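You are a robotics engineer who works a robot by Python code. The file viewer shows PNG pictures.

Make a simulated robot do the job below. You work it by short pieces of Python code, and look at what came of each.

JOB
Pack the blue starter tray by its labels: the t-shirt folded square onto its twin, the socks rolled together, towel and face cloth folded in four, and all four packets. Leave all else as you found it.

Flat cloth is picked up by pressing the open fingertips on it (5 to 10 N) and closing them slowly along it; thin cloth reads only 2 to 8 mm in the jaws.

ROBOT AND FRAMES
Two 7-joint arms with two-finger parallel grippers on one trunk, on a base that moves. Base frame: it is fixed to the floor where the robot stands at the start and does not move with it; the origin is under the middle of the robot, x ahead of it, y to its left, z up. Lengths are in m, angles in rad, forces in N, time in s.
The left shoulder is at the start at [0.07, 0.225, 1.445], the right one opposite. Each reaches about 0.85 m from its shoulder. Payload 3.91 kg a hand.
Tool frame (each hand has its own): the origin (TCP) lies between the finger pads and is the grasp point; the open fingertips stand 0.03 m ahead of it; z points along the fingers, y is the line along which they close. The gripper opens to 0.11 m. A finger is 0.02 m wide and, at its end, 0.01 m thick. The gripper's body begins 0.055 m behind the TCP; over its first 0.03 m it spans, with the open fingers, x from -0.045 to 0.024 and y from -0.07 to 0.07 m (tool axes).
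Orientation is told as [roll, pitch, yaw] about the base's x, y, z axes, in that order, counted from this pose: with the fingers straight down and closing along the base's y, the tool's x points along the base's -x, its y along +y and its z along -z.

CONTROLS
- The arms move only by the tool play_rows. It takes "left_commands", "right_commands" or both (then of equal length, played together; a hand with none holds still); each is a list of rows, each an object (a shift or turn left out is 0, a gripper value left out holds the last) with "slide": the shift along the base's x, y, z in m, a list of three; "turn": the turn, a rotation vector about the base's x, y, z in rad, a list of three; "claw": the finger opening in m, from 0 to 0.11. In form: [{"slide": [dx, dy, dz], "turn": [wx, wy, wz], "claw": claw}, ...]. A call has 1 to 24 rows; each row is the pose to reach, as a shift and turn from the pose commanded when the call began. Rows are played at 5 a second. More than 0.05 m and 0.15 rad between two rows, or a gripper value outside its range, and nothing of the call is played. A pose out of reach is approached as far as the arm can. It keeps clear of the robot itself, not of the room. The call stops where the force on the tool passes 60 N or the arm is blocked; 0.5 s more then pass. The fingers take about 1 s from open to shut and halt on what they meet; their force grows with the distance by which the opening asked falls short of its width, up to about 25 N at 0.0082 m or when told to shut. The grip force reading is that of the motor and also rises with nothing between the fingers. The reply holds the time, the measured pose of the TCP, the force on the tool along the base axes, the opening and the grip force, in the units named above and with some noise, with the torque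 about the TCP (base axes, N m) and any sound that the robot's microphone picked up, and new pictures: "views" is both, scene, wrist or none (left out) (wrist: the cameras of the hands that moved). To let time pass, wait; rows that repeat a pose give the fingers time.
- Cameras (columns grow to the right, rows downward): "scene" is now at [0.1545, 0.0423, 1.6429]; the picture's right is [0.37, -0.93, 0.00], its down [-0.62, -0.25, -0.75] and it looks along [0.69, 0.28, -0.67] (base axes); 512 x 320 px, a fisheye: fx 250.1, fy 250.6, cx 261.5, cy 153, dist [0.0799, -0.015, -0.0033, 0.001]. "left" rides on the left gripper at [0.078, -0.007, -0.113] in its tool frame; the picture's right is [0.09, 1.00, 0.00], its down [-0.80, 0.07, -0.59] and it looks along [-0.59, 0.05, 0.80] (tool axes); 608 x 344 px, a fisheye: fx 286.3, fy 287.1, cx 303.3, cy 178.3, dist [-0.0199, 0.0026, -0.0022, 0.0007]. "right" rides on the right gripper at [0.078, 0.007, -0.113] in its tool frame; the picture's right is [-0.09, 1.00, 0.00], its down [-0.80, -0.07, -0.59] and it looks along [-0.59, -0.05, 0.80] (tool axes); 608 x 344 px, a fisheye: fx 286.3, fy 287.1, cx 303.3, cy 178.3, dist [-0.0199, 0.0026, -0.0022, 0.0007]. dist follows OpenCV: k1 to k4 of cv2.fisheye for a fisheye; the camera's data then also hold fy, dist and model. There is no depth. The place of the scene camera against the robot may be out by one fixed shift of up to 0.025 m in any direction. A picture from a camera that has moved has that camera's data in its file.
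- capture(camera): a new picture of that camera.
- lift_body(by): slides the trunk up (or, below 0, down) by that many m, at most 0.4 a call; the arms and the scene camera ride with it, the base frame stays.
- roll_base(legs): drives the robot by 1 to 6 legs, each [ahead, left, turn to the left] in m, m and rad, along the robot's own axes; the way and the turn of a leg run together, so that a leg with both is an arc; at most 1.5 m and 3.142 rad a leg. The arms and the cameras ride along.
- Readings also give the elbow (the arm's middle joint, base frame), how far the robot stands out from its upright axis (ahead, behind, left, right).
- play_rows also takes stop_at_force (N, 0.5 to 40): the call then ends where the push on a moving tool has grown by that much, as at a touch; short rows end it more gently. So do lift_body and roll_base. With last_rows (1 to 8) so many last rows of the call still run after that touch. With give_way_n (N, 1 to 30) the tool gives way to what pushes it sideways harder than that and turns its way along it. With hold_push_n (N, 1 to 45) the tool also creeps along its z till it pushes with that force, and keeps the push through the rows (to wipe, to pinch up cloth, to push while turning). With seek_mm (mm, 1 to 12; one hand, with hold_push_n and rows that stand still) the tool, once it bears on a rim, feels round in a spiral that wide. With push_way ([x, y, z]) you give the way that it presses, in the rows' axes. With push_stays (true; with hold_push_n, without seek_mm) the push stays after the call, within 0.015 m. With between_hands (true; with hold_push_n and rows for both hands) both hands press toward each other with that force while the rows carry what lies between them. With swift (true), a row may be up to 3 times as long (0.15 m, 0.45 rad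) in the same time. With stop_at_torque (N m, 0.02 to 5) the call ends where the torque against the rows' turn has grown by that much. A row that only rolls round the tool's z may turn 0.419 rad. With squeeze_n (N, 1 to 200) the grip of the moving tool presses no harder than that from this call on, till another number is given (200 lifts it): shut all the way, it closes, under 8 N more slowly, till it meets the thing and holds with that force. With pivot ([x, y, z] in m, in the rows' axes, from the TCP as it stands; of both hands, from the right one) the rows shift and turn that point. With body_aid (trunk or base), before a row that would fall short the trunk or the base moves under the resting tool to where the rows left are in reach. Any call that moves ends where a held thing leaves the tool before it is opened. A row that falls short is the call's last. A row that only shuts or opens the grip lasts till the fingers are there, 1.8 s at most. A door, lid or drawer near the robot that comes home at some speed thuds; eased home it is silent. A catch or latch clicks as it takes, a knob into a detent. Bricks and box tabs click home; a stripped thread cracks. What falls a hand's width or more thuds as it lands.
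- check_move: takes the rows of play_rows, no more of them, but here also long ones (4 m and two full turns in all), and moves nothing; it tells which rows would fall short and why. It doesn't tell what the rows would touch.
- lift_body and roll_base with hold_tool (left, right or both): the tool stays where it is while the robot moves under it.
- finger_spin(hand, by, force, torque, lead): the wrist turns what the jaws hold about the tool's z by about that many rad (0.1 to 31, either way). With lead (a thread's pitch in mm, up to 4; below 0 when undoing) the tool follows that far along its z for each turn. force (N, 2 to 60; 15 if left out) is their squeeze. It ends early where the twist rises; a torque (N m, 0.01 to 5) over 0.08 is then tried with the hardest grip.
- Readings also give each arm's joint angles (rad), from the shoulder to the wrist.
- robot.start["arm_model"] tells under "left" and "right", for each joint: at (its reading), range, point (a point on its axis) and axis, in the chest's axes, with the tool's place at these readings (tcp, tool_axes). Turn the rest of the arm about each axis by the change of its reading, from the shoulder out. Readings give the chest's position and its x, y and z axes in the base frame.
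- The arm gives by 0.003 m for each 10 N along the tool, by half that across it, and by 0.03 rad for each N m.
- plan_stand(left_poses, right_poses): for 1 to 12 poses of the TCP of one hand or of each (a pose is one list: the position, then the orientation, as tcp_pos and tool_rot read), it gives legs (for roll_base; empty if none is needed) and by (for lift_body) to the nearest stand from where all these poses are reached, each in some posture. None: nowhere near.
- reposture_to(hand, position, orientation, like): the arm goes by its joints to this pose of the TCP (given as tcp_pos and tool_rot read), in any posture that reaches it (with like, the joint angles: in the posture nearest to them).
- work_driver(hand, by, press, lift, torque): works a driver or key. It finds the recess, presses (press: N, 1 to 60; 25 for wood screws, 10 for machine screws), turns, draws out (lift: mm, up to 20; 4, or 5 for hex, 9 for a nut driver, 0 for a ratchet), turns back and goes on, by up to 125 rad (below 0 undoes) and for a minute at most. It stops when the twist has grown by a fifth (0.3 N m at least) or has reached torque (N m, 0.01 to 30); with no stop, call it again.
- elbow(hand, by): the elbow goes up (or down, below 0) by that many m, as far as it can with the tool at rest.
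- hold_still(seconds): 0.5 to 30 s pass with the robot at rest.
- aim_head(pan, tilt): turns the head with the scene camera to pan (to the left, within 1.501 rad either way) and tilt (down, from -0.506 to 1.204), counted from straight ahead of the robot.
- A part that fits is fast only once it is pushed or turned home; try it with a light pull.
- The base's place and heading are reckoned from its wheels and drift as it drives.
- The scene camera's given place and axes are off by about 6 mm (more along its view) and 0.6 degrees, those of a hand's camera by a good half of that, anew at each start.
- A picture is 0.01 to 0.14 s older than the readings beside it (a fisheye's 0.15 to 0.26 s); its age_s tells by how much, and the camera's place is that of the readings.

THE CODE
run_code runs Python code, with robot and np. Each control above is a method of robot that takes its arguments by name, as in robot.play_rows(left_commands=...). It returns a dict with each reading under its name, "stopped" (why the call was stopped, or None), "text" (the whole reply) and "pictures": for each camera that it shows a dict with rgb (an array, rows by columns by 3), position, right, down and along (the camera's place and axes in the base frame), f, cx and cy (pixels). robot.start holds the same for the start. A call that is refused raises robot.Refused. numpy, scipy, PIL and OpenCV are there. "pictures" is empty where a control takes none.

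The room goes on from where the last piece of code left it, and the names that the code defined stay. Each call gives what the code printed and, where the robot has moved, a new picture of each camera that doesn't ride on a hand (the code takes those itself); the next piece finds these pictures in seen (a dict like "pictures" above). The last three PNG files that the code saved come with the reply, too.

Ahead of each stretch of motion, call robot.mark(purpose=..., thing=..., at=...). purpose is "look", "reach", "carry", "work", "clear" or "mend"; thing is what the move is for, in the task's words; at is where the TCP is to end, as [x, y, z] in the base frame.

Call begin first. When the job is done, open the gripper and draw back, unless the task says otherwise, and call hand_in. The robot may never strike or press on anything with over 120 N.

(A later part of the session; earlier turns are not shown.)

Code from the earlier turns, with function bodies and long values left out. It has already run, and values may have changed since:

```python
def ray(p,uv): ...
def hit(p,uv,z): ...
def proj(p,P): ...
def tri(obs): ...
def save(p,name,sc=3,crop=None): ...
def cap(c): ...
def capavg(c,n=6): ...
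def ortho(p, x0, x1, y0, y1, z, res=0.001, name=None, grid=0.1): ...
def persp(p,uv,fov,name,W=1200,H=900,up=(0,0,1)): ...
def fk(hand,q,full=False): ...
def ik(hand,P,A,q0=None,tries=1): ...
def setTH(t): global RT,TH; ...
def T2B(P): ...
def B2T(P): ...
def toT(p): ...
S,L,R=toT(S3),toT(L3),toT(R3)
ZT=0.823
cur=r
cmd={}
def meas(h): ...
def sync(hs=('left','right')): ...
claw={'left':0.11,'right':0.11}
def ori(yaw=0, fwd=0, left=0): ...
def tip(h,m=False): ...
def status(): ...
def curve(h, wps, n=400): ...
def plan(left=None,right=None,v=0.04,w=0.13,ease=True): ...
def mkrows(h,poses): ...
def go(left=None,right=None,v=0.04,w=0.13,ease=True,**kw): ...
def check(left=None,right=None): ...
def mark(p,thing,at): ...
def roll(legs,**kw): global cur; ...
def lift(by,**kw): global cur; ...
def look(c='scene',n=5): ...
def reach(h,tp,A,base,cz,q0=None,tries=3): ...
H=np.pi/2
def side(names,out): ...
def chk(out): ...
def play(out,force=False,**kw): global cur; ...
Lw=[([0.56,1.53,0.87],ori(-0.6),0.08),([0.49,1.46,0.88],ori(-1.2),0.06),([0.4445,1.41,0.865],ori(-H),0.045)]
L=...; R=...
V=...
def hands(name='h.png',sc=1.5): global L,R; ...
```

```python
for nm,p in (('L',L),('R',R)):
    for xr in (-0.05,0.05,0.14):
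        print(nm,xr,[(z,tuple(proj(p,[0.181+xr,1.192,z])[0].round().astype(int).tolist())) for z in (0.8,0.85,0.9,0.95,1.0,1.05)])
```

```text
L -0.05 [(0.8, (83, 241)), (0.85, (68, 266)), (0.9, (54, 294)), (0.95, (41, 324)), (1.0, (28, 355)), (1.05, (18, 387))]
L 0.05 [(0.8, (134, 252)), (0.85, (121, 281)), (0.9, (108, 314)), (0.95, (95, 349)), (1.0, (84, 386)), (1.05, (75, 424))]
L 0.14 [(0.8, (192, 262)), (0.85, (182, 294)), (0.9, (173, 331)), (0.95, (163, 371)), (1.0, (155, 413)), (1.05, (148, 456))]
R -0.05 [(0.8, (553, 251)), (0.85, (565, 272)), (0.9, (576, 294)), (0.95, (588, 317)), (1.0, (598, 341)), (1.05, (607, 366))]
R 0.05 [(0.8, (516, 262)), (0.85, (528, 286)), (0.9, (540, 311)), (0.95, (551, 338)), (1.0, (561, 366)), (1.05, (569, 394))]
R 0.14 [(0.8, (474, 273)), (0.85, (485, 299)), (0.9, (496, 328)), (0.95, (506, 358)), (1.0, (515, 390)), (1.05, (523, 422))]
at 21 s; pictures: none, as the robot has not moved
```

```python
def arc(p0,p1,h,n=6,z1=None):
    p0=np.array(p0,float);p1=np.array(p1,float)
    out=[]
    for i in range(1,n+1):
        a=np.pi*i/n; p=p0+(p1-p0)*(1-np.cos(a))/2; p[2]=p0[2]+(p1[2]-p0[2])*i/n+h*np.sin(a); out.append(p)
    return out
for db in (0.14,0.12):
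  for tb in (0.6,0.45):
    d=np.array([-db,0,0])
    aL=arc([0.462,1.417,ZT],[0.80,1.417,ZT+0.015],0.15); aR=arc([0.584,0.916,ZT],[0.682,0.916,ZT+0.015],0.04)
    Lw=[(np.array([0.44,1.417,0.83])+d,None)]+[(p+d,ori(-H,-tb*(i+1)/6)) for i,p in enumerate(aL)]
    Rw=[(np.array([0.56,0.916,0.83])+d,None)]+[(p+d,ori(H,-tb*(i+1)/6)) for i,p in enumerate(aR)]
    o=plan(left=Lw,right=Rw); print(db,tb,len(o['left']),chk(o))
```

```text
0.14 0.6 24 left hand would fall short: row 7, 8, 9, 10, 11, 12, 13, 14, 15, 16, 17, 18, 19, 20, 21, 22, 23, 24 (row 7: the arm would meet the robot's body; short by 0.006 m and 0.0 rad; another posture of the arm reaches the last pose; with body_aid the robot looks for a place from which the rows are in reach)
right hand would fall short: row 13, 14, 15, 16, 17, 18, 19, 20, 21, 22, 23, 24 (row 13: joint 6 at its end (1 is at the shoulder); short by 0.01 m and 0.035 rad; another posture of the arm reaches the last pose; with body_aid the robot looks for a place from which the rows are in reach)
0.14 0.45 24 left hand would fall short: row 7, 8, 9, 10, 11, 12, 13, 14, 15, 16, 17, 18, 19, 20, 21, 22, 23, 24 (row 7: the arm would meet the robot's body; short by 0.006 m and 0.0 rad; another posture of the arm reaches the last pose; with body_aid the robot looks for a place from which the rows are in reach)
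right hand would fall short: row 14, 15, 16, 17, 18, 19, 20, 21, 22, 23, 24 (row 14: joint 6 at its end (1 is at the shoulder); short by 0.006 m and 0.017 rad; another posture of the arm reaches the last pose; with body_aid the robot looks for a place from which the rows are in reach)
0.12 0.6 22 left hand would fall short: row 8, 9, 10, 11, 12, 13, 14, 15, 16, 17, 18, 19, 20, 21, 22 (row 8: joint 4, 5 at its end (1 is at the shoulder); short by 0.034 m and 0.035 rad; another posture of the arm reaches the last pose; with body_aid the robot looks for a place from which the rows are in reach)
right hand would fall short: row 11, 12, 13, 14, 15, 16, 17, 18, 19, 20, 21, 22 (row 11: joint 6 at its end (1 is at the shoulder); short by 0.006 m and 0.017 rad; another posture of the arm reaches the last pose; with body_aid the robot looks for a place from which the rows are in reach)
0.12 0.45 22 left hand would fall short: row 7, 8, 9, 10, 11, 12, 13, 14, 15, 16, 17, 18, 19, 20, 21, 22 (row 7: joint 4, 5 at its end (1 is at the shoulder); short by 0.008 m and 0.0 rad; another posture of the arm reaches the last pose; with body_aid the robot looks for a place from which the rows are in reach)
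right hand would fall short: row 12, 13, 14, 15, 16, 17, 18, 19, 20, 21, 22 (row 12: joint 6 at its end (1 is at the shoulder); short by 0.004 m and 0.017 rad; another posture of the arm reaches the last pose; with body_aid the robot looks for a place from which the rows are in reach)
at 21 s; pictures: scene
```

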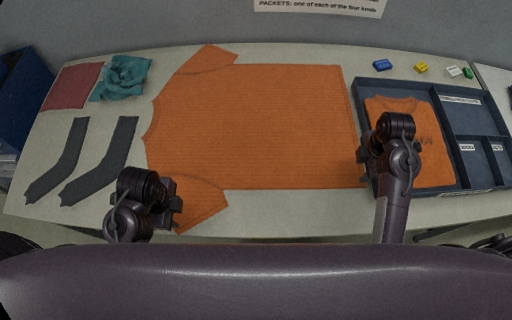

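```python
def press(hs,F=8,n=6):
    play({h:[(cmd[h][0],cmd[h][1],claw[h])]*n for h in hs},force=True,hold_push_n=F)
def close(shift,F=8,step=0.008,hold=3):
    # shift: hand -> table-frame shift of the tool over the closing
    w0=max(claw[h] for h in shift); n=max(2,int(np.ceil((w0-0.012)/step)))
    out={}
    for h,d in shift.items():
        ws=list(np.linspace(claw[h],0.0125,n+1)[1:])+[0.0]*(1+hold)
        out[h]=[(cmd[h][0]+np.array(d)*min(1,(claw[h]-w)/(claw[h]-0.004)),cmd[h][1],float(w)) for w in ws]
    play(out,force=True,hold_push_n=F)
mark('reach','t-shirt',[0.4395,1.417,ZT])
go(left=[([0.4395,1.417,0.831],)],right=[([0.5615,0.916,0.831],)])
press(['left','right']); status()
hands()
```

```text
left tip [0.4394 1.4176 0.8231] z [ 0. -0. -1.] y [ 1.   -0.01  0.  ] w 0.0449 gf 0.0 F [-1.9 -1.3  1.7] elb [0.08 1.39 1.06] q [-0.66 -0.09  0.11  2.26 -0.32 -1.59 -1.4 ]
right tip [0.5617 0.9164 0.8222] z [ 0.  0. -1.] y [-1. -0.  0.] w 0.0449 gf 0.0 F [-2.7 -0.4  7.5] elb [0.21 0.99 1.01] q [-0.2  -0.08  0.22  1.93 -0.21 -1.73 -1.6 ]
base [0.181 1.192] 0.0 chest z 1.3048 t 24.5 stopped None
EXTRA ["left joints allow a turn about the tool's z of: [0.524, -5.236]", "right joints allow a turn about the tool's z of: [1.222, -1.222]"]
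at 24 s; pictures: scene, h.png
```

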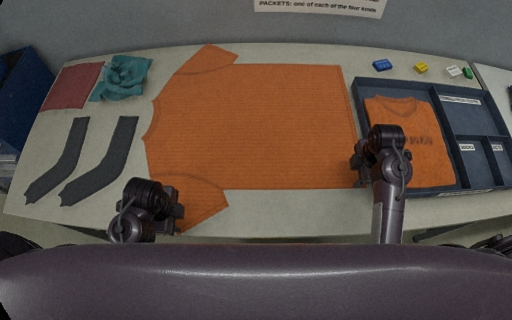

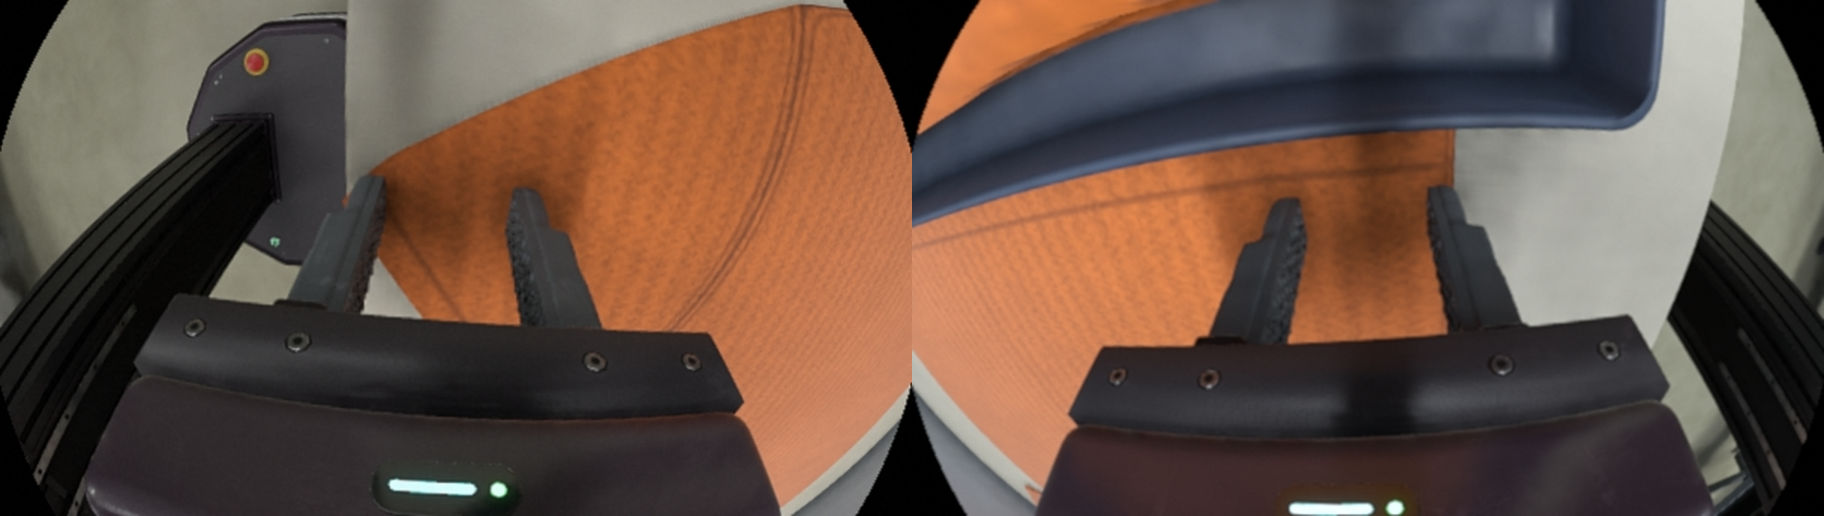

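```python
def close(shift,F=8,step=0.008,hold=2,pre=4):
    w0=max(claw[h] for h in shift); n=max(2,int(np.ceil((w0-0.012)/step)))
    out={}
    for h,d in shift.items():
        ws=[claw[h]]*pre+list(np.linspace(claw[h],0.0125,n+1)[1:])+[0.0]*(1+hold)
        out[h]=[(cmd[h][0]+np.array(d)*min(1,(claw[h]-w)/(claw[h]-0.004)),cmd[h][1],float(w)) for w in ws]
    play(out,force=True,hold_push_n=F)
mark('work','t-shirt',[0.46,1.417,ZT])
close({'left':[0.018,0,0],'right':[0.018,0,0]}); status()
hands()
```

```text
left tip [0.4572 1.4171 0.822 ] z [ 0.  0. -1.] y [ 1. -0.  0.] w 0.0051 gf 4.8 F [-3.4  1.9 11. ] elb [0.1  1.39 1.05] q [-0.59 -0.09  0.1   2.22 -0.31 -1.61 -1.39]
right tip [0.5789 0.9158 0.8223] z [-0.01 -0.   -1.  ] y [-1.   -0.    0.01] w 0.0043 gf 6.7 F [-2.8  1.   7.4] elb [0.23 0.98 1.  ] q [-0.13 -0.06  0.21  1.87 -0.21 -1.74 -1.59]
base [0.181 1.192] 0.0 chest z 1.3048 t 27.2 stopped None
EXTRA ["left joints allow a turn about the tool's z of: [0.698, -5.236]", "right joints allow a turn about the tool's z of: [1.222, -1.571]"]
at 27 s; pictures: scene, h.png
```

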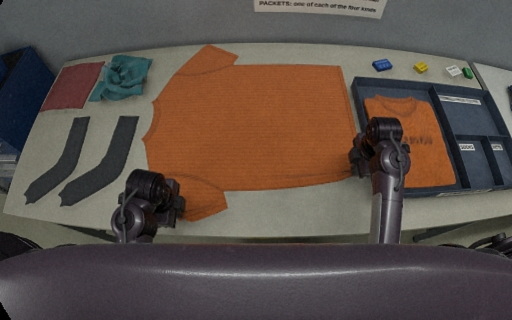

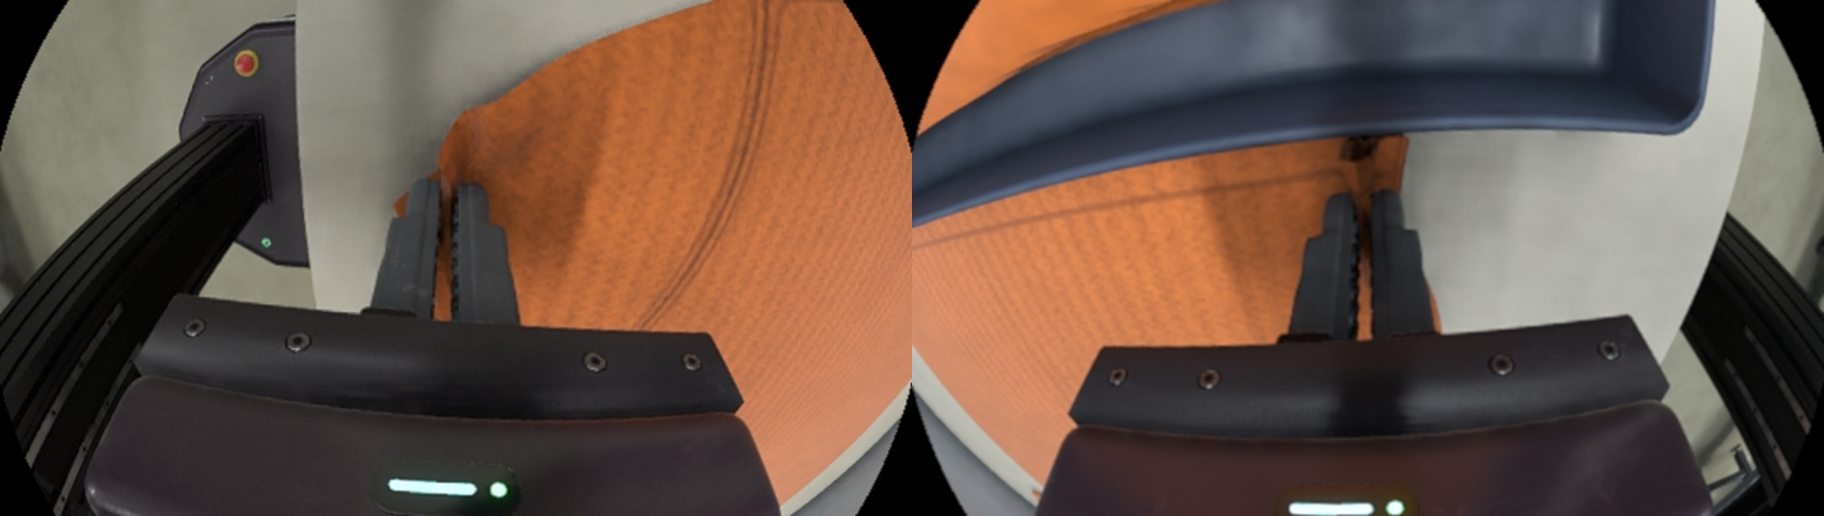

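```python
mark('work','t-shirt',[0.635,1.417,ZT+0.16])
aL=arc([0.459,1.417,ZT],[0.811,1.417,ZT],0.16)[:3]; aR=arc([0.581,0.916,ZT],[0.689,0.916,ZT],0.048)[:3]
go(left=[(p,) for p in aL],right=[(p,) for p in aR],v=0.03); status()
hands(); S=look(); save(S,'s.png',3)
```

```text
Traceback (most recent call last):
  File "code24", line 4, in <module>
    go(left=[(p,) for p in aL],right=[(p,) for p in aR],v=0.03); status()
    ~~^^^^^^^^^^^^^^^^^^^^^^^^^^^^^^^^^^^^^^^^^^^^^^^^^^^^^^^^^
  File "code11", line 76, in go
    def go(left=None,right=None,v=0.04,w=0.13,ease=True,**kw): return play(plan(left,right,v,w,ease),**kw)
                                                                      ~~~~^^^^^^^^^^^^^^^^^^^^^^^^^^^^^^^^
  File "code15", line 14, in play
    if 'every row is in reach' not in t: raise RuntimeError(t)
                                         ^^^^^^^^^^^^^^^^^^^^^
RuntimeError: left hand would fall short: row 5, 6, 7, 8, 9, 10 (row 5: joint 6 at its end (1 is at the shoulder); short by 0.007 m and 0.0 rad; another posture of the arm reaches the last pose; with body_aid the robot looks for a place from which the rows are in reach)
at 27 s; pictures: scene
```

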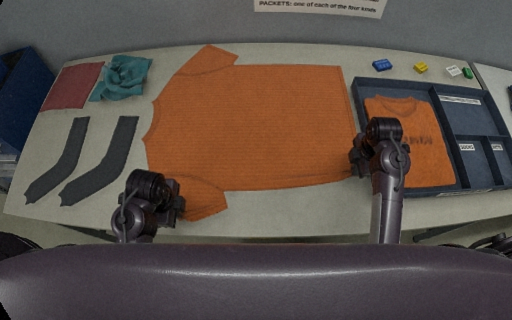

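```python
aL=arc([0.459,1.417,ZT],[0.805,1.417,ZT+0.012],0.14); aR=arc([0.581,0.916,ZT],[0.685,0.916,ZT+0.012],0.042)
for bx,cz in ((0.36,1.44),(0.36,1.40),(0.39,1.44)):
    print(bx,cz)
    for h,a,y in (('left',aL,-H),('right',aR,H)):
        q=cur[h+'_joint angles']
        for p,tb in zip(a,(0,0,0.05,0.25,0.45,0.6)):
            e,q,el=reach(h,p,ori(y,-tb),(bx,1.192),cz,q,1); print('  ',h,np.round(p,3),e,q)
```

```text
0.36 1.44
   left [0.482 1.417 0.895] 0.0 [-1.12  0.14 -0.01  2.23 -0.13 -1.11 -1.32]
   left [0.546 1.417 0.948] 0.0 [-0.96 -0.03  0.06  2.35 -0.19 -1.39 -1.45]
   left [0.632 1.417 0.969] 0.0 [-0.58 -0.07  0.07  2.23 -0.17 -1.71 -1.49]
   left [0.718 1.417 0.952] 0.0 [-0.12 -0.05  0.06  1.81 -0.15 -1.95 -1.49]
   left [0.782 1.417 0.903] 0.0 [ 0.24 -0.02  0.05  1.23 -0.12 -1.93 -1.49]
   left [0.805 1.417 0.835] 0.0 [ 0.65  0.01  0.01  0.38 -0.05 -1.64 -1.53]
   right [0.588 0.916 0.846] 0.0 [-0.67  0.05  0.22  1.92 -0.53 -1.23 -1.21]
   right [0.607 0.916 0.863] 0.0 [-0.61 -0.01  0.26  1.95 -0.58 -1.31 -1.23]
   right [0.633 0.916 0.871] 0.0 [-0.48 -0.06  0.29  1.9  -0.6  -1.45 -1.27]
   right [0.659 0.916 0.867] 0.0 [-0.25 -0.07  0.3   1.7  -0.56 -1.7  -1.31]
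   right [0.678 0.916 0.854] 0.0 [-0.05 -0.03  0.27  1.42 -0.51 -1.84 -1.31]
   right [0.685 0.916 0.835] 0.0 [ 0.11  0.02  0.23  1.15 -0.46 -1.88 -1.31]
0.36 1.4
   left [0.482 1.417 0.895] 0.0 [-1.12  0.55  0.    2.36 -0.56 -1.12 -0.56]
   left [0.546 1.417 0.948] 0.0 [-0.95 -0.21  0.2   2.47 -0.56 -1.49 -1.29]
   left [0.632 1.417 0.969] 0.0 [-0.53 -0.24  0.19  2.33 -0.49 -1.84 -1.38]
   left [0.718 1.417 0.952] 0.0195 [-0.15 -0.    0.01  1.92 -0.   -1.98 -1.58]
   left [0.782 1.417 0.903] 0.0182 [ 0.22  0.    0.    1.34 -0.   -1.98 -1.57]
   left [0.805 1.417 0.835] 0.0 [ 0.51  0.    0.    0.74 -0.   -1.85 -1.57]
   right [0.588 0.916 0.846] 0.0 [-0.69 -0.12  0.3   2.07 -0.45 -1.35 -1.44]
   right [0.607 0.916 0.863] 0.0 [-0.63 -0.16  0.32  2.09 -0.46 -1.43 -1.46]
   right [0.633 0.916 0.871] 0.0 [-0.51 -0.15  0.31  2.04 -0.45 -1.56 -1.47]
   right [0.659 0.916 0.867] 0.0 [-0.28 -0.1   0.28  1.84 -0.41 -1.81 -1.46]
   right [0.678 0.916 0.854] 0.0 [-0.08 -0.05  0.25  1.58 -0.37 -1.95 -1.44]
   right [0.685 0.916 0.835] 0.0024 [ 0.03  0.06  0.07  1.34 -0.   -1.98 -1.66]
0.39 1.44
   left [0.482 1.417 0.895] 0.016 [-1.12 -0.37  0.1   2.21  0.15 -1.08 -2.08]
   left [0.546 1.417 0.948] 0.0 [-1.07 -0.05 -0.07  2.38  0.32 -1.3  -1.9 ]
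   left [0.632 1.417 0.969] 0.0 [-0.69  0.1  -0.09  2.29  0.3  -1.66 -1.73]
   left [0.718 1.417 0.952] 0.0 [-0.22  0.09 -0.09  1.9   0.25 -1.94 -1.71]
   left [0.782 1.417 0.903] 0.0 [ 0.14  0.04 -0.08  1.36  0.21 -1.95 -1.72]
   left [0.805 1.417 0.835] 0.0 [ 0.45 -0.   -0.03  0.7   0.15 -1.76 -1.7 ]
   right [0.588 0.916 0.846] 0.0 [-0.77 -0.02  0.23  1.97 -0.4  -1.19 -1.38]
   right [0.607 0.916 0.863] 0.0 [-0.72 -0.06  0.26  2.   -0.44 -1.27 -1.39]
   right [0.633 0.916 0.871] 0.0 [-0.6  -0.08  0.28  1.97 -0.45 -1.41 -1.41]
   right [0.659 0.916 0.867] 0.0 [-0.36 -0.07  0.26  1.79 -0.42 -1.67 -1.42]
   right [0.678 0.916 0.854] 0.0 [-0.16 -0.03  0.23  1.53 -0.38 -1.83 -1.42]
   right [0.685 0.916 0.835] 0.0 [-0.01  0.01  0.2   1.28 -0.35 -1.88 -1.41]
at 27 s; pictures: none, as the robot has not moved
```

```python
mark('work','t-shirt',[0.59,1.417,0.975])
go(left=[([0.49,1.417,0.865],),([0.59,1.417,0.845],)],right=[([0.59,0.916,0.848],),([0.62,0.916,0.863],)],v=0.03)
lift(0.135,hold_tool='right'); status()
hands(); S=look(); save(S,'s.png',3)
```

```text
left tip [0.591  1.4169 0.9765] z [ 0.  0. -1.] y [ 1. -0.  0.] w 0.0047 gf 5.0 F [-3.   2.8 -0.4] elb [0.23 1.4  1.14] q [-0.12 -0.07  0.1   1.91 -0.27 -1.79 -1.41]
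right tip [0.621  0.9159 0.8591] z [-0. -0. -1.] y [-1. -0.  0.] w 0.0043 gf 5.9 F [-1.1 -2.1 -0.9] elb [0.27 0.96 1.14] q [-0.01  0.02  0.14  1.47 -0.15 -1.46 -1.57]
base [0.181 1.192] 0.0 chest z 1.4399 t 31.6 stopped None
at 32 s; pictures: scene, h.png, s.png
```

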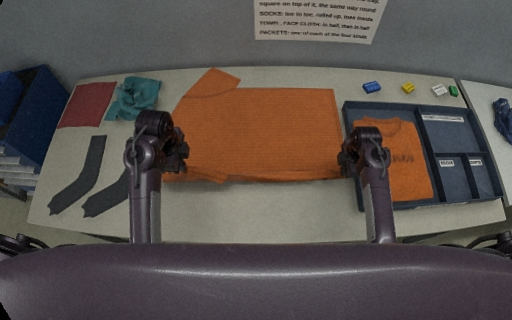

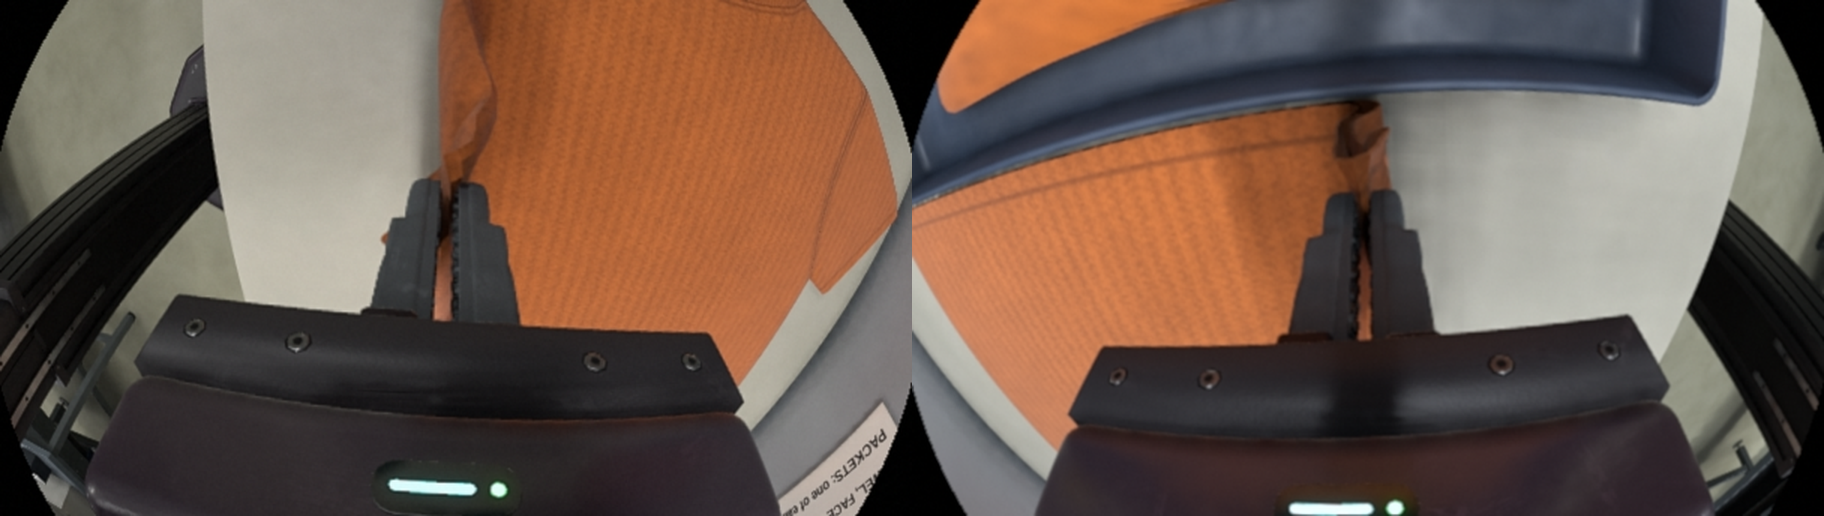

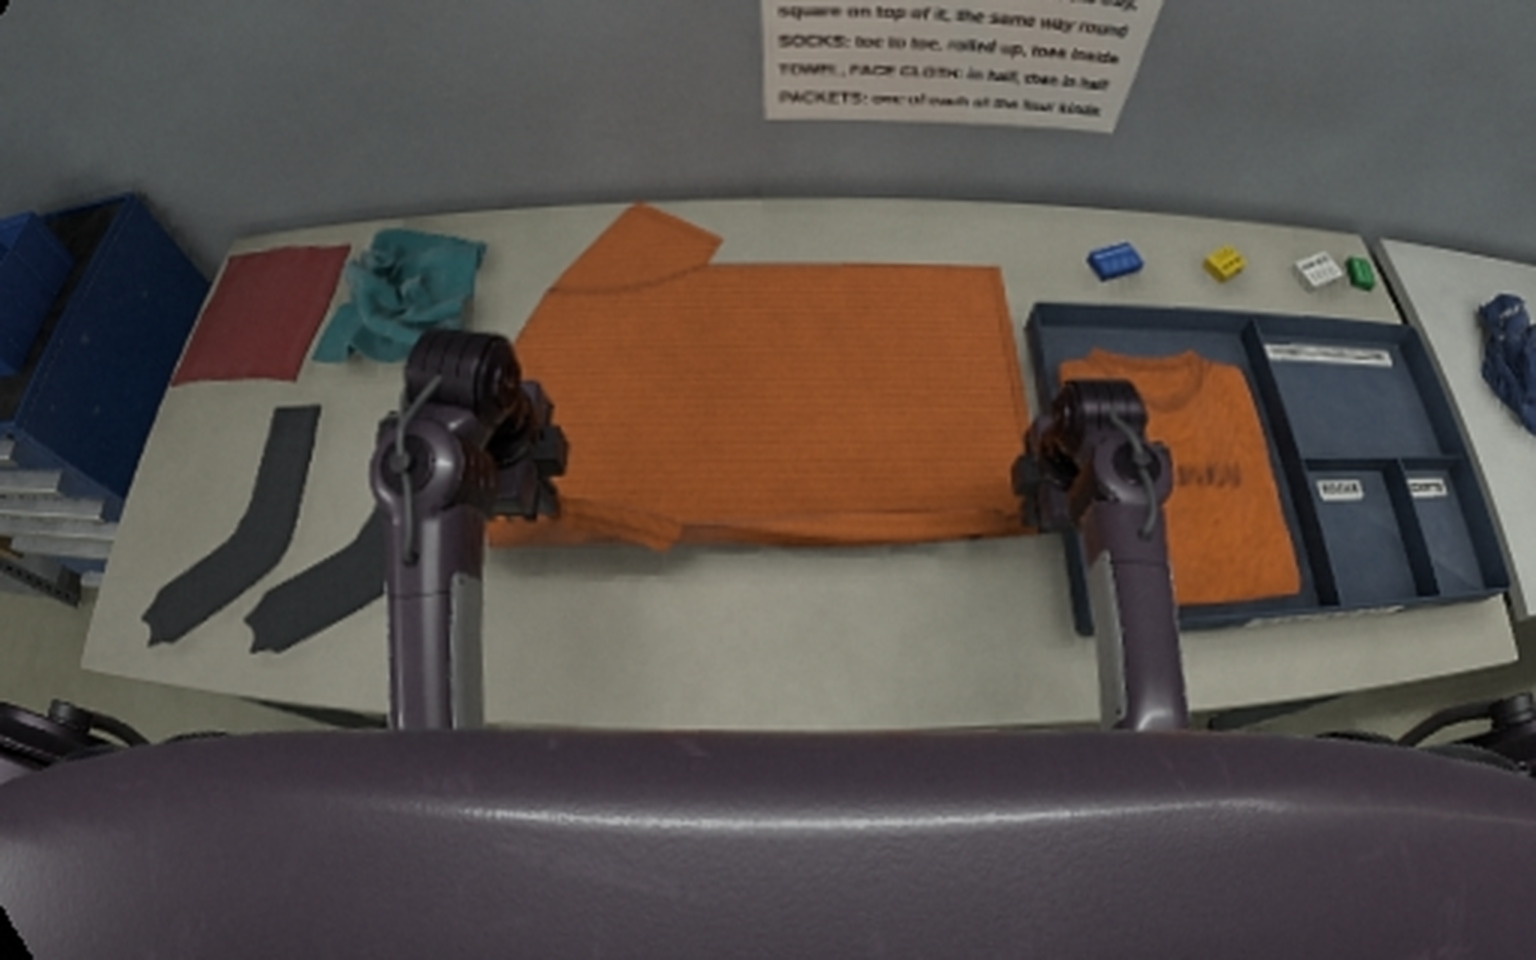

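```python
mark('work','t-shirt',[0.80,1.417,ZT+0.012])
roll([[0.18,0,0]],hold_tool='both'); status()
aL=arc([0.459,1.417,ZT],[0.803,1.417,ZT+0.012],0.14)[2:]; aR=arc([0.581,0.917,ZT],[0.683,0.917,ZT+0.012],0.04)[2:]
for tb in (0.6,0.5,0.4):
    ts=np.array([0.05,0.35,0.7,1])*tb
    o=plan(left=[(p,ori(-H,-t)) for p,t in zip(aL,ts)],right=[(p,ori(H,-t)) for p,t in zip(aR,ts)],v=0.03); t=chk(o); print(tb,t)
    if 'every row' in t: break
if 'every row' in t and not cur['stopped']:
    play(o); status(); hands(); S=look(); save(S,'s.png',3)
```

```text
left tip [0.5923 1.4168 0.9768] z [ 0.  0. -1.] y [ 1.   -0.01  0.  ] w 0.0047 gf 4.7 F [-0.1  0.1  0.6] elb [0.24 1.38 1.22] q [-0.78 -0.12  0.12  2.37 -0.34 -1.57 -1.4 ]
right tip [0.6216 0.9158 0.8601] z [-0. -0. -1.] y [-1. -0.  0.] w 0.0043 gf 6.3 F [0.2 0.4 0. ] elb [0.28 0.99 1.18] q [-0.58 -0.08  0.23  1.93 -0.25 -1.35 -1.57]
base [0.361 1.193] -0.004 chest z 1.4396 t 36.1 stopped None
0.6 every row is in reach
left tip [0.8031 1.4167 0.8347] z [-0.56 -0.   -0.83] y [ 0.83  0.   -0.56] w 0.0047 gf 4.0 F [-1.1  1.7  1.2] elb [0.61 1.42 1.2 ] q [ 0.58  0.02  0.04  0.52 -0.19 -1.7  -1.41]
right tip [0.6832 0.9164 0.8343] z [-0.56 -0.   -0.83] y [-0.83  0.    0.56] w 0.0043 gf 6.5 F [-0.5  0.5  0.9] elb [0.47 0.95 1.14] q [ 0.06  0.04  0.13  1.21 -0.2  -1.87 -1.51]
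base [0.361 1.193] -0.004 chest z 1.4396 t 39.8 stopped None
EXTRA ["left joints allow a turn about the tool's z of: [1.92, -5.061]", "right joints allow a turn about the tool's z of: [1.047, -2.443]"]
at 40 s; pictures: scene, h.png, s.png
```

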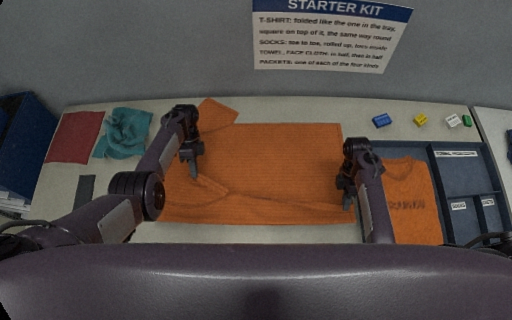

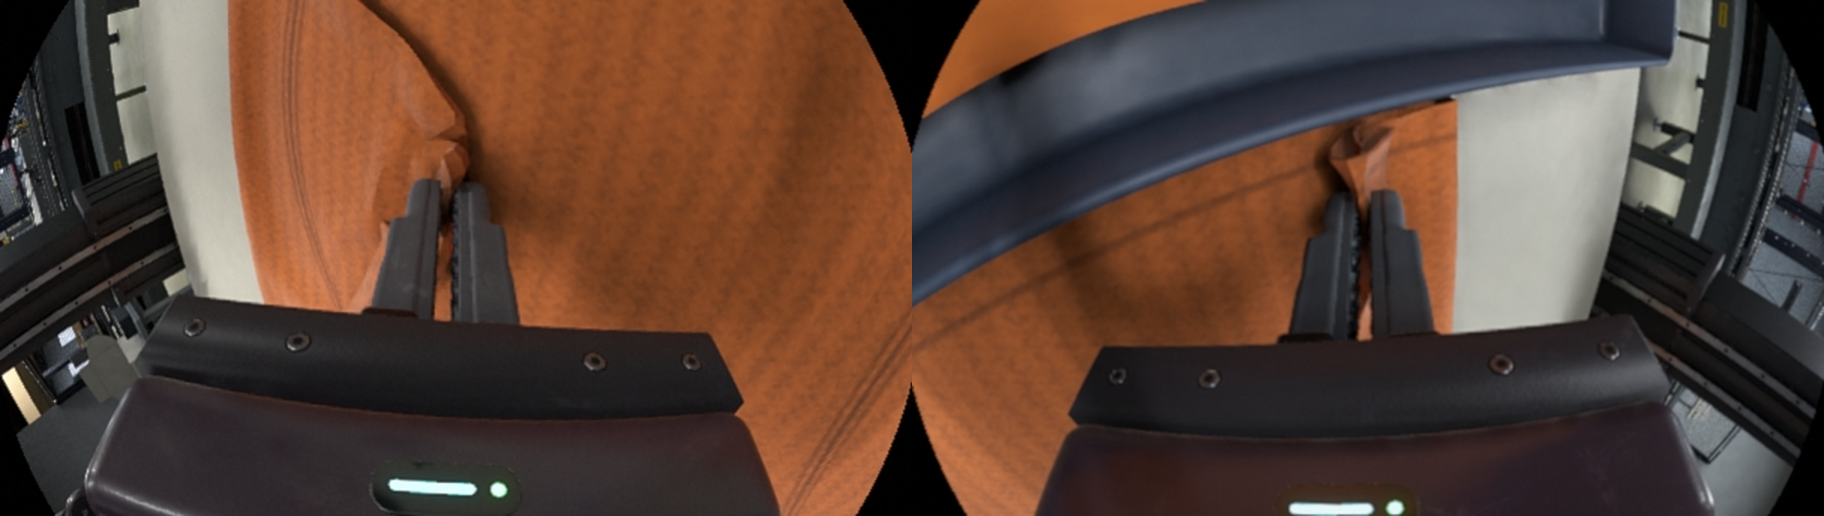

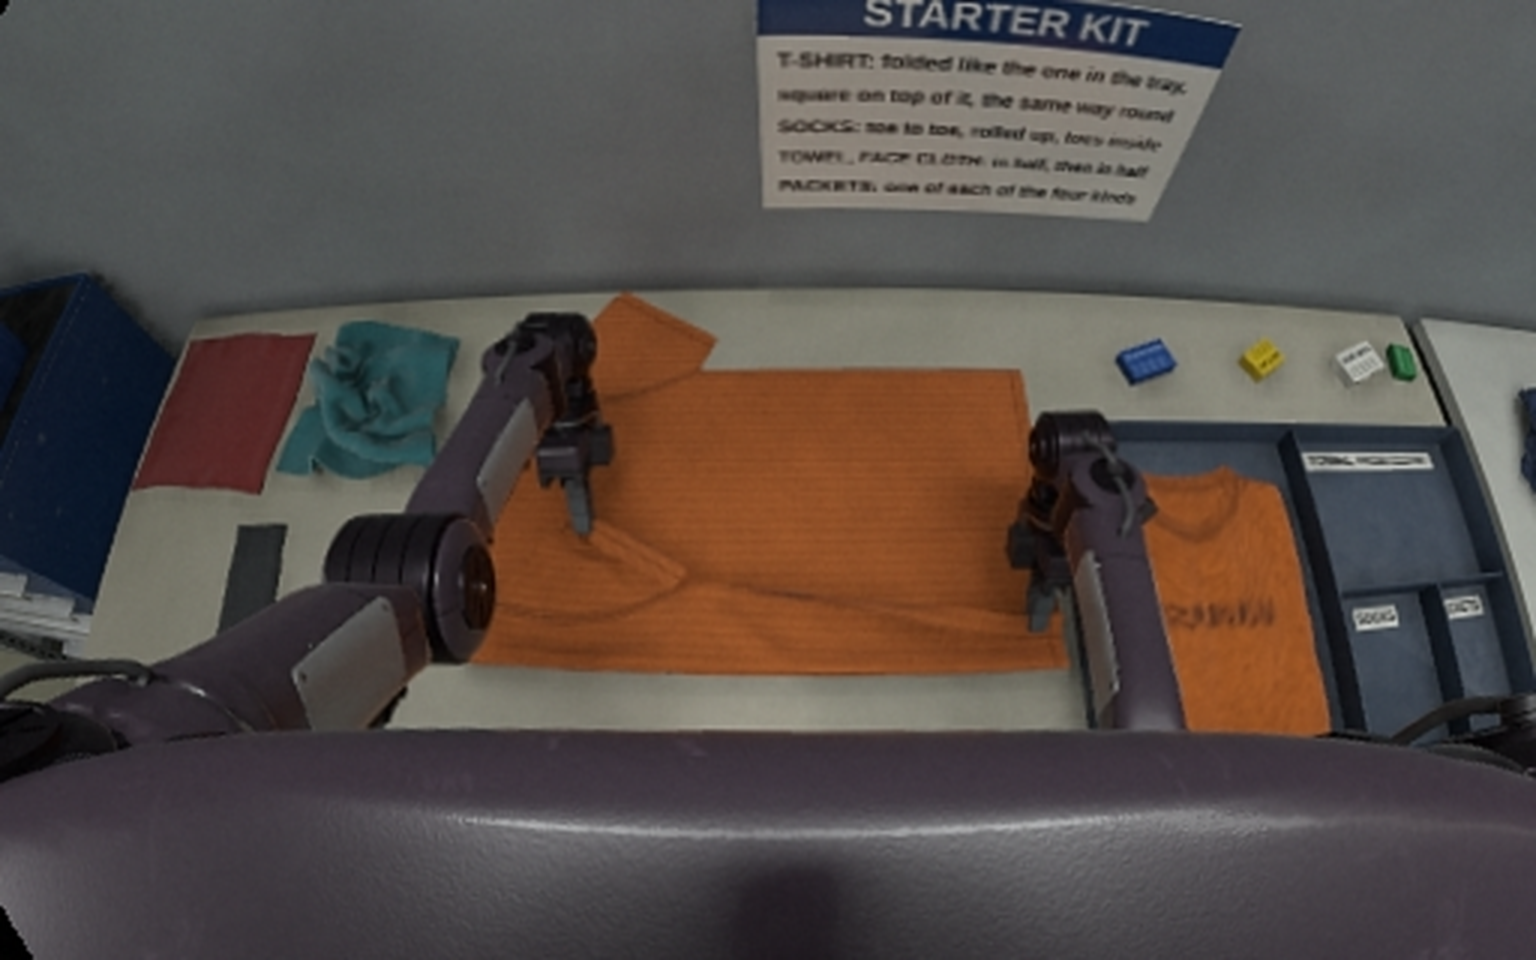

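```python
ortho(S,0.55,1.18,0.8,1.7,ZT+0.003,0.0007,'o0.png',0.05)
a=ortho(L,0.58,0.9,1.25,1.6,ZT+0.004,0.0005,'oa.png',0.02); b=ortho(R,0.58,0.9,0.83,1.15,ZT+0.004,0.0005,'ob.png',0.02)
side(['oa.png','ob.png'],'o1.png')
save(L,'la.png',4,(200,30,400,200)); save(R,'ra.png',4,(200,30,400,200)); side(['la.png','ra.png'],'h.png')
```

```text
at 40 s; pictures: o0.png, o1.png, h.png
```

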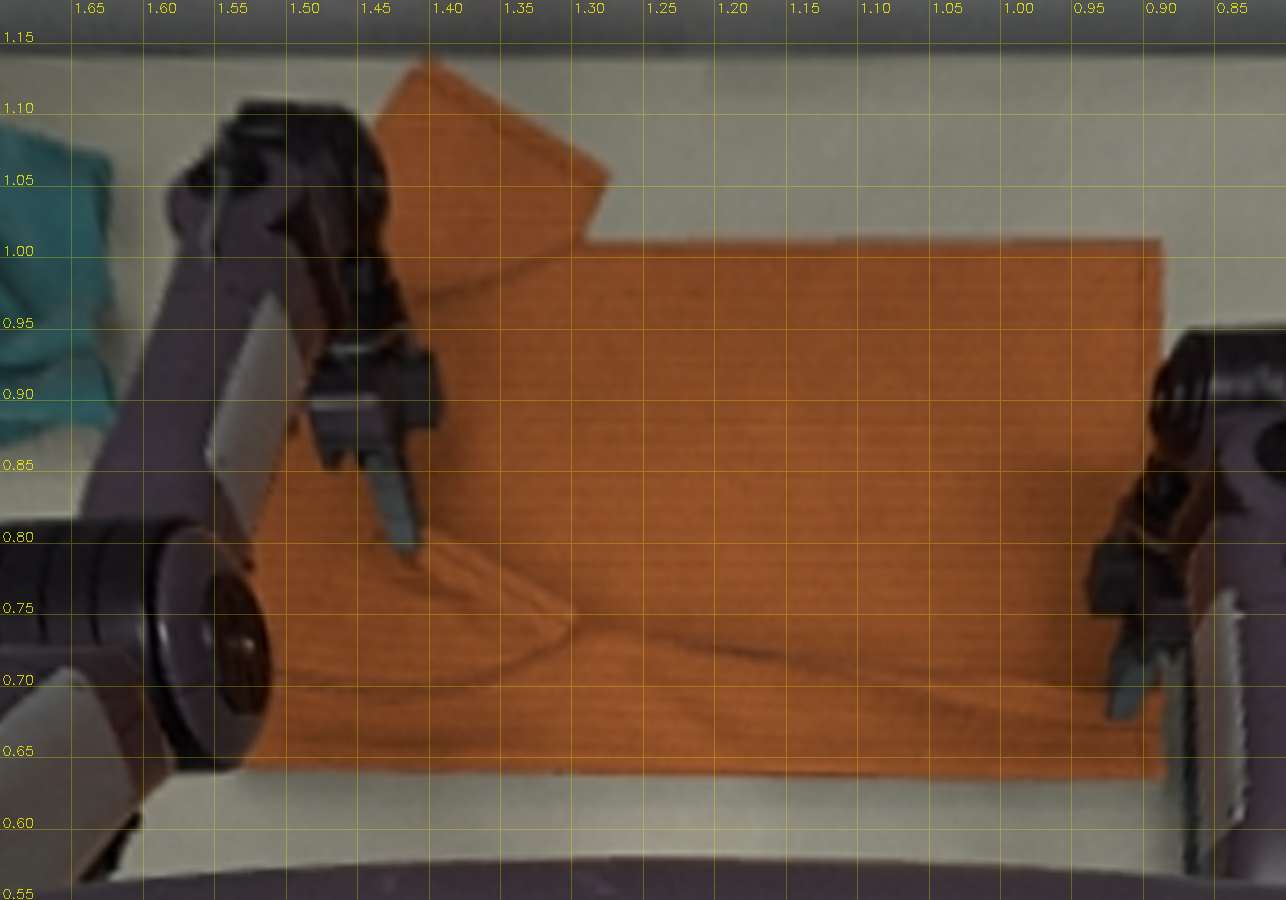

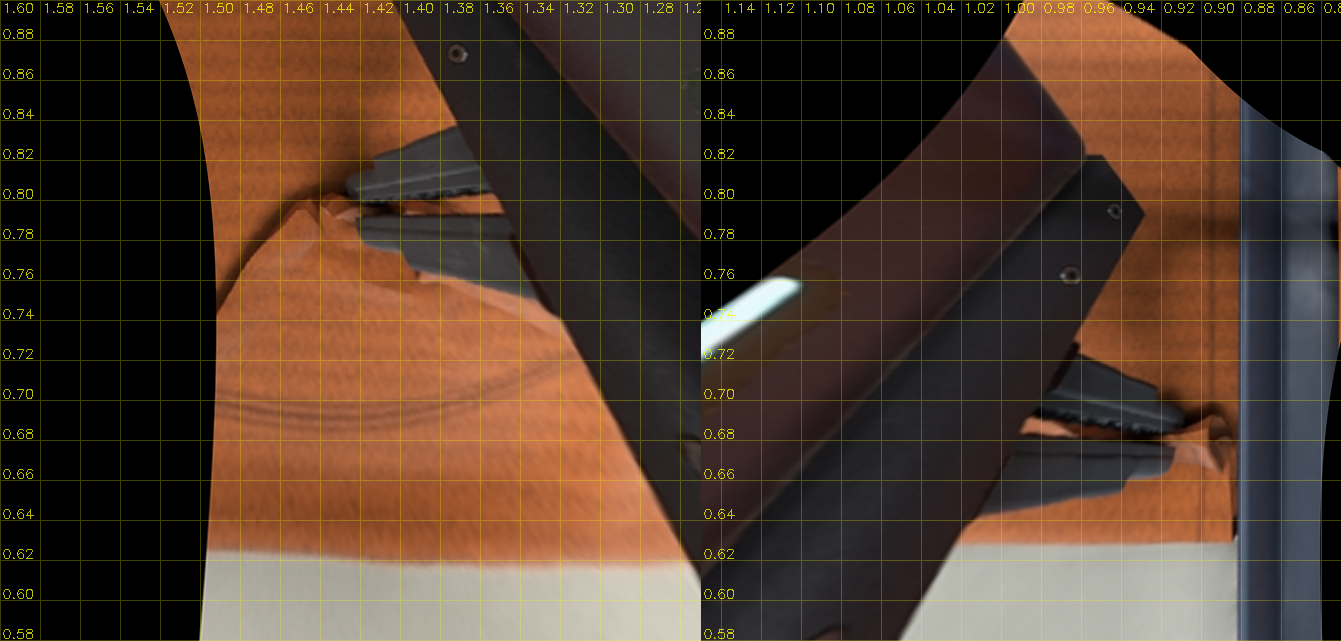

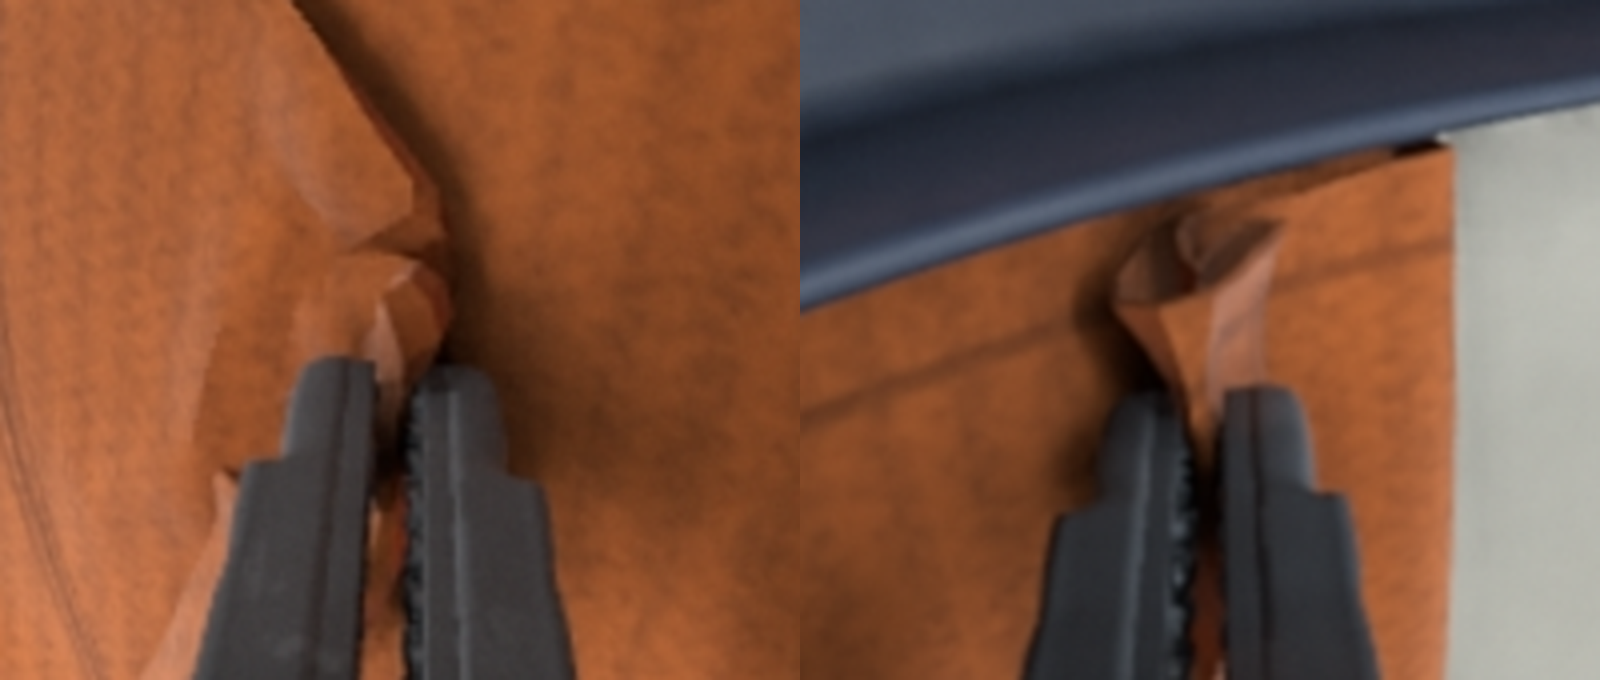

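```python
mark('clear','t-shirt',[0.92,1.417,0.87])
def rel(x,y,yaw):
    return [([x+0.010,y,0.835],ori(yaw,-0.3),0.018),([x+0.038,y,0.8315],ori(yaw,0),0.07),([x+0.10,y,0.8315],ori(yaw,0),0.07),([x+0.115,y,0.875],ori(yaw,0),0.07)]
go(left=rel(0.803,1.417,-H),right=rel(0.683,0.917,H),v=0.022); status()
hands(); S=look(); ortho(S,0.55,1.18,0.8,1.7,ZT+0.003,0.0007,'o0.png',0.05);
```

```text
left tip [0.9177 1.4164 0.8755] z [ 0. -0. -1.] y [ 1.  0. -0.] w 0.0698 gf 0.1 F [-0.8  2.  -0.2] elb [0.56 1.42 1.17] q [ 0.38  0.03  0.01  1.05 -0.2  -1.42 -1.39]
right tip [0.7981 0.9169 0.8743] z [ 0.  0. -1.] y [-1. -0. -0.] w 0.0698 gf 0.0 F [-1.5 -0.3 -0.8] elb [0.44 0.96 1.14] q [-0.03  0.01  0.16  1.53 -0.25 -1.5  -1.48]
base [0.361 1.193] -0.004 chest z 1.4398 t 42.6 stopped None
EXTRA ["left joints allow a turn about the tool's z of: [4.014, -2.793]", "right joints allow a turn about the tool's z of: [2.967, -3.142]"]
at 43 s; pictures: scene, h.png, o0.png
```

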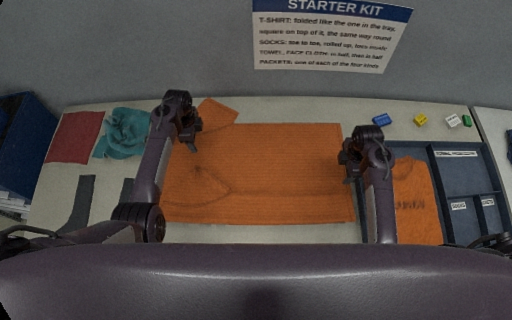

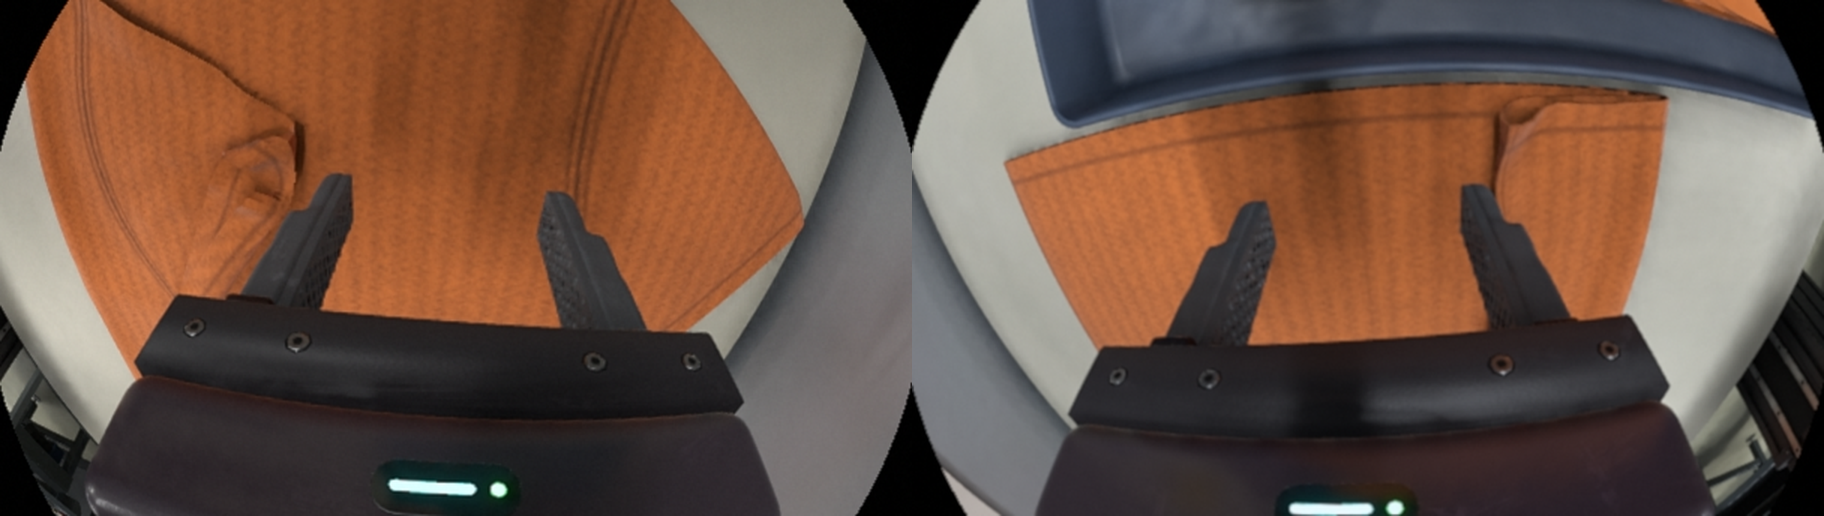

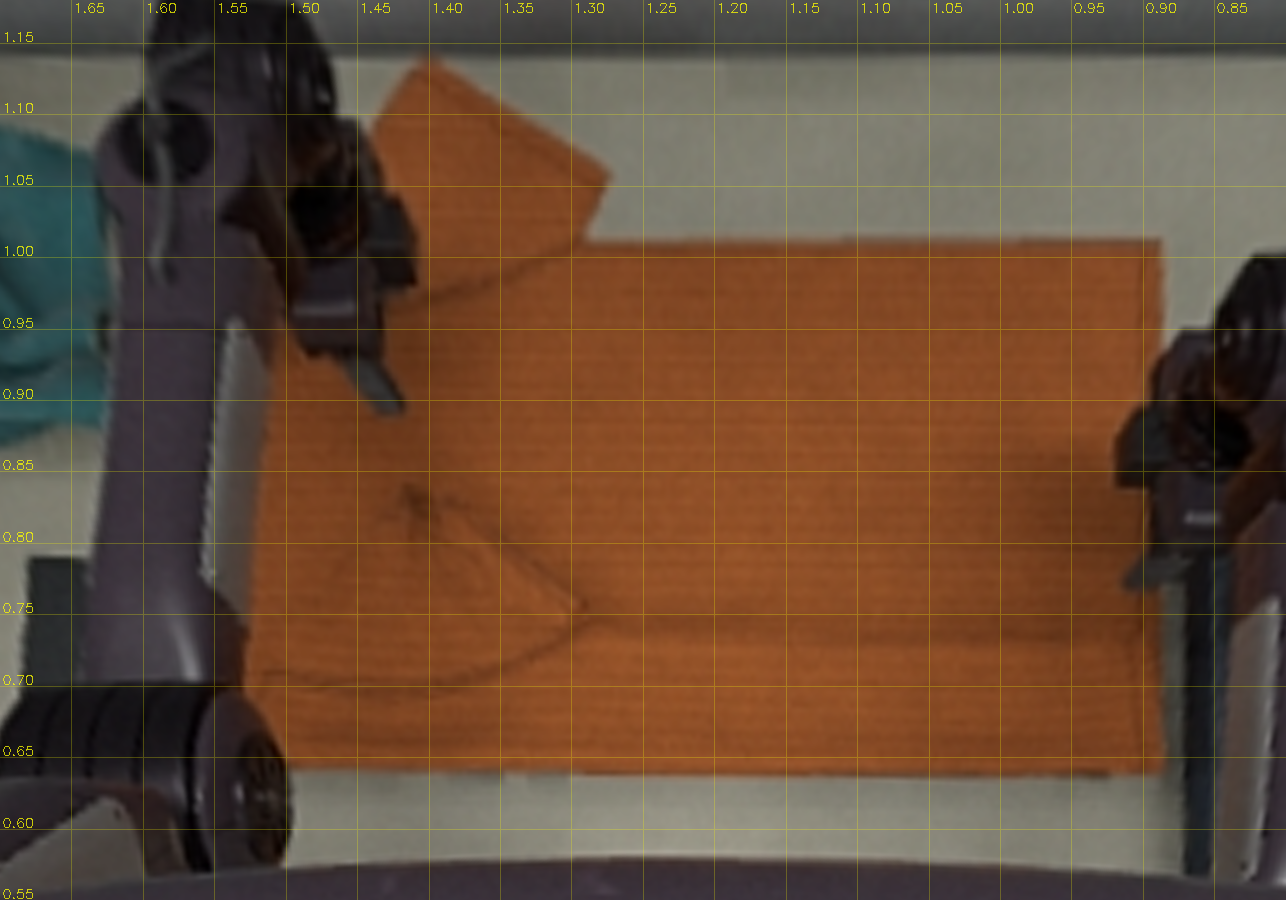

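```python
save(L,'la.png',4,(60,20,260,220)); save(R,'ra.png',4,(340,20,540,220)); side(['la.png','ra.png'],'h.png')
a=ortho(L,0.6,1.16,1.25,1.56,ZT+0.002,0.0007,'oa.png',0.02); b=ortho(R,0.6,1.16,0.83,1.15,ZT+0.002,0.0007,'ob.png',0.02)
side(['oa.png','ob.png'],'o1.png')
for bx in (0.36,0.39):
  for cz in (1.3,1.25,1.2):
    print(bx,cz,[reach('left',[1.098,1.415,ZT],ori(-H,f),(bx,1.192),cz,tries=1)[0] for f in (0,0.1)],[reach('left',[1.125,1.415,ZT],ori(0,f),(bx,1.192),cz,tries=1)[0] for f in (0.3,0.5)],[reach('right',[0.98,0.915,ZT],ori(H,f),(bx,1.192),cz,tries=1)[0] for f in (0,)])
```

```text
0.36 1.3 [np.float64(0.0478), np.float64(0.0309)] [np.float64(0.0215), np.float64(0.0)] [np.float64(0.0)]
0.36 1.25 [np.float64(0.0334), np.float64(0.0158)] [np.float64(0.0052), np.float64(0.0)] [np.float64(0.0)]
0.36 1.2 [np.float64(0.0219), np.float64(0.004)] [np.float64(0.0), np.float64(0.0)] [np.float64(0.0)]
0.39 1.3 [np.float64(0.0237), np.float64(0.0066)] [np.float64(0.0), np.float64(0.0)] [np.float64(0.0)]
0.39 1.25 [np.float64(0.0088), np.float64(0.0)] [np.float64(0.0), np.float64(0.0)] [np.float64(0.0)]
0.39 1.2 [np.float64(0.0), np.float64(0.0)] [np.float64(0.0), np.float64(0.0)] [np.float64(0.0)]
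at 43 s; pictures: h.png, o1.png
```

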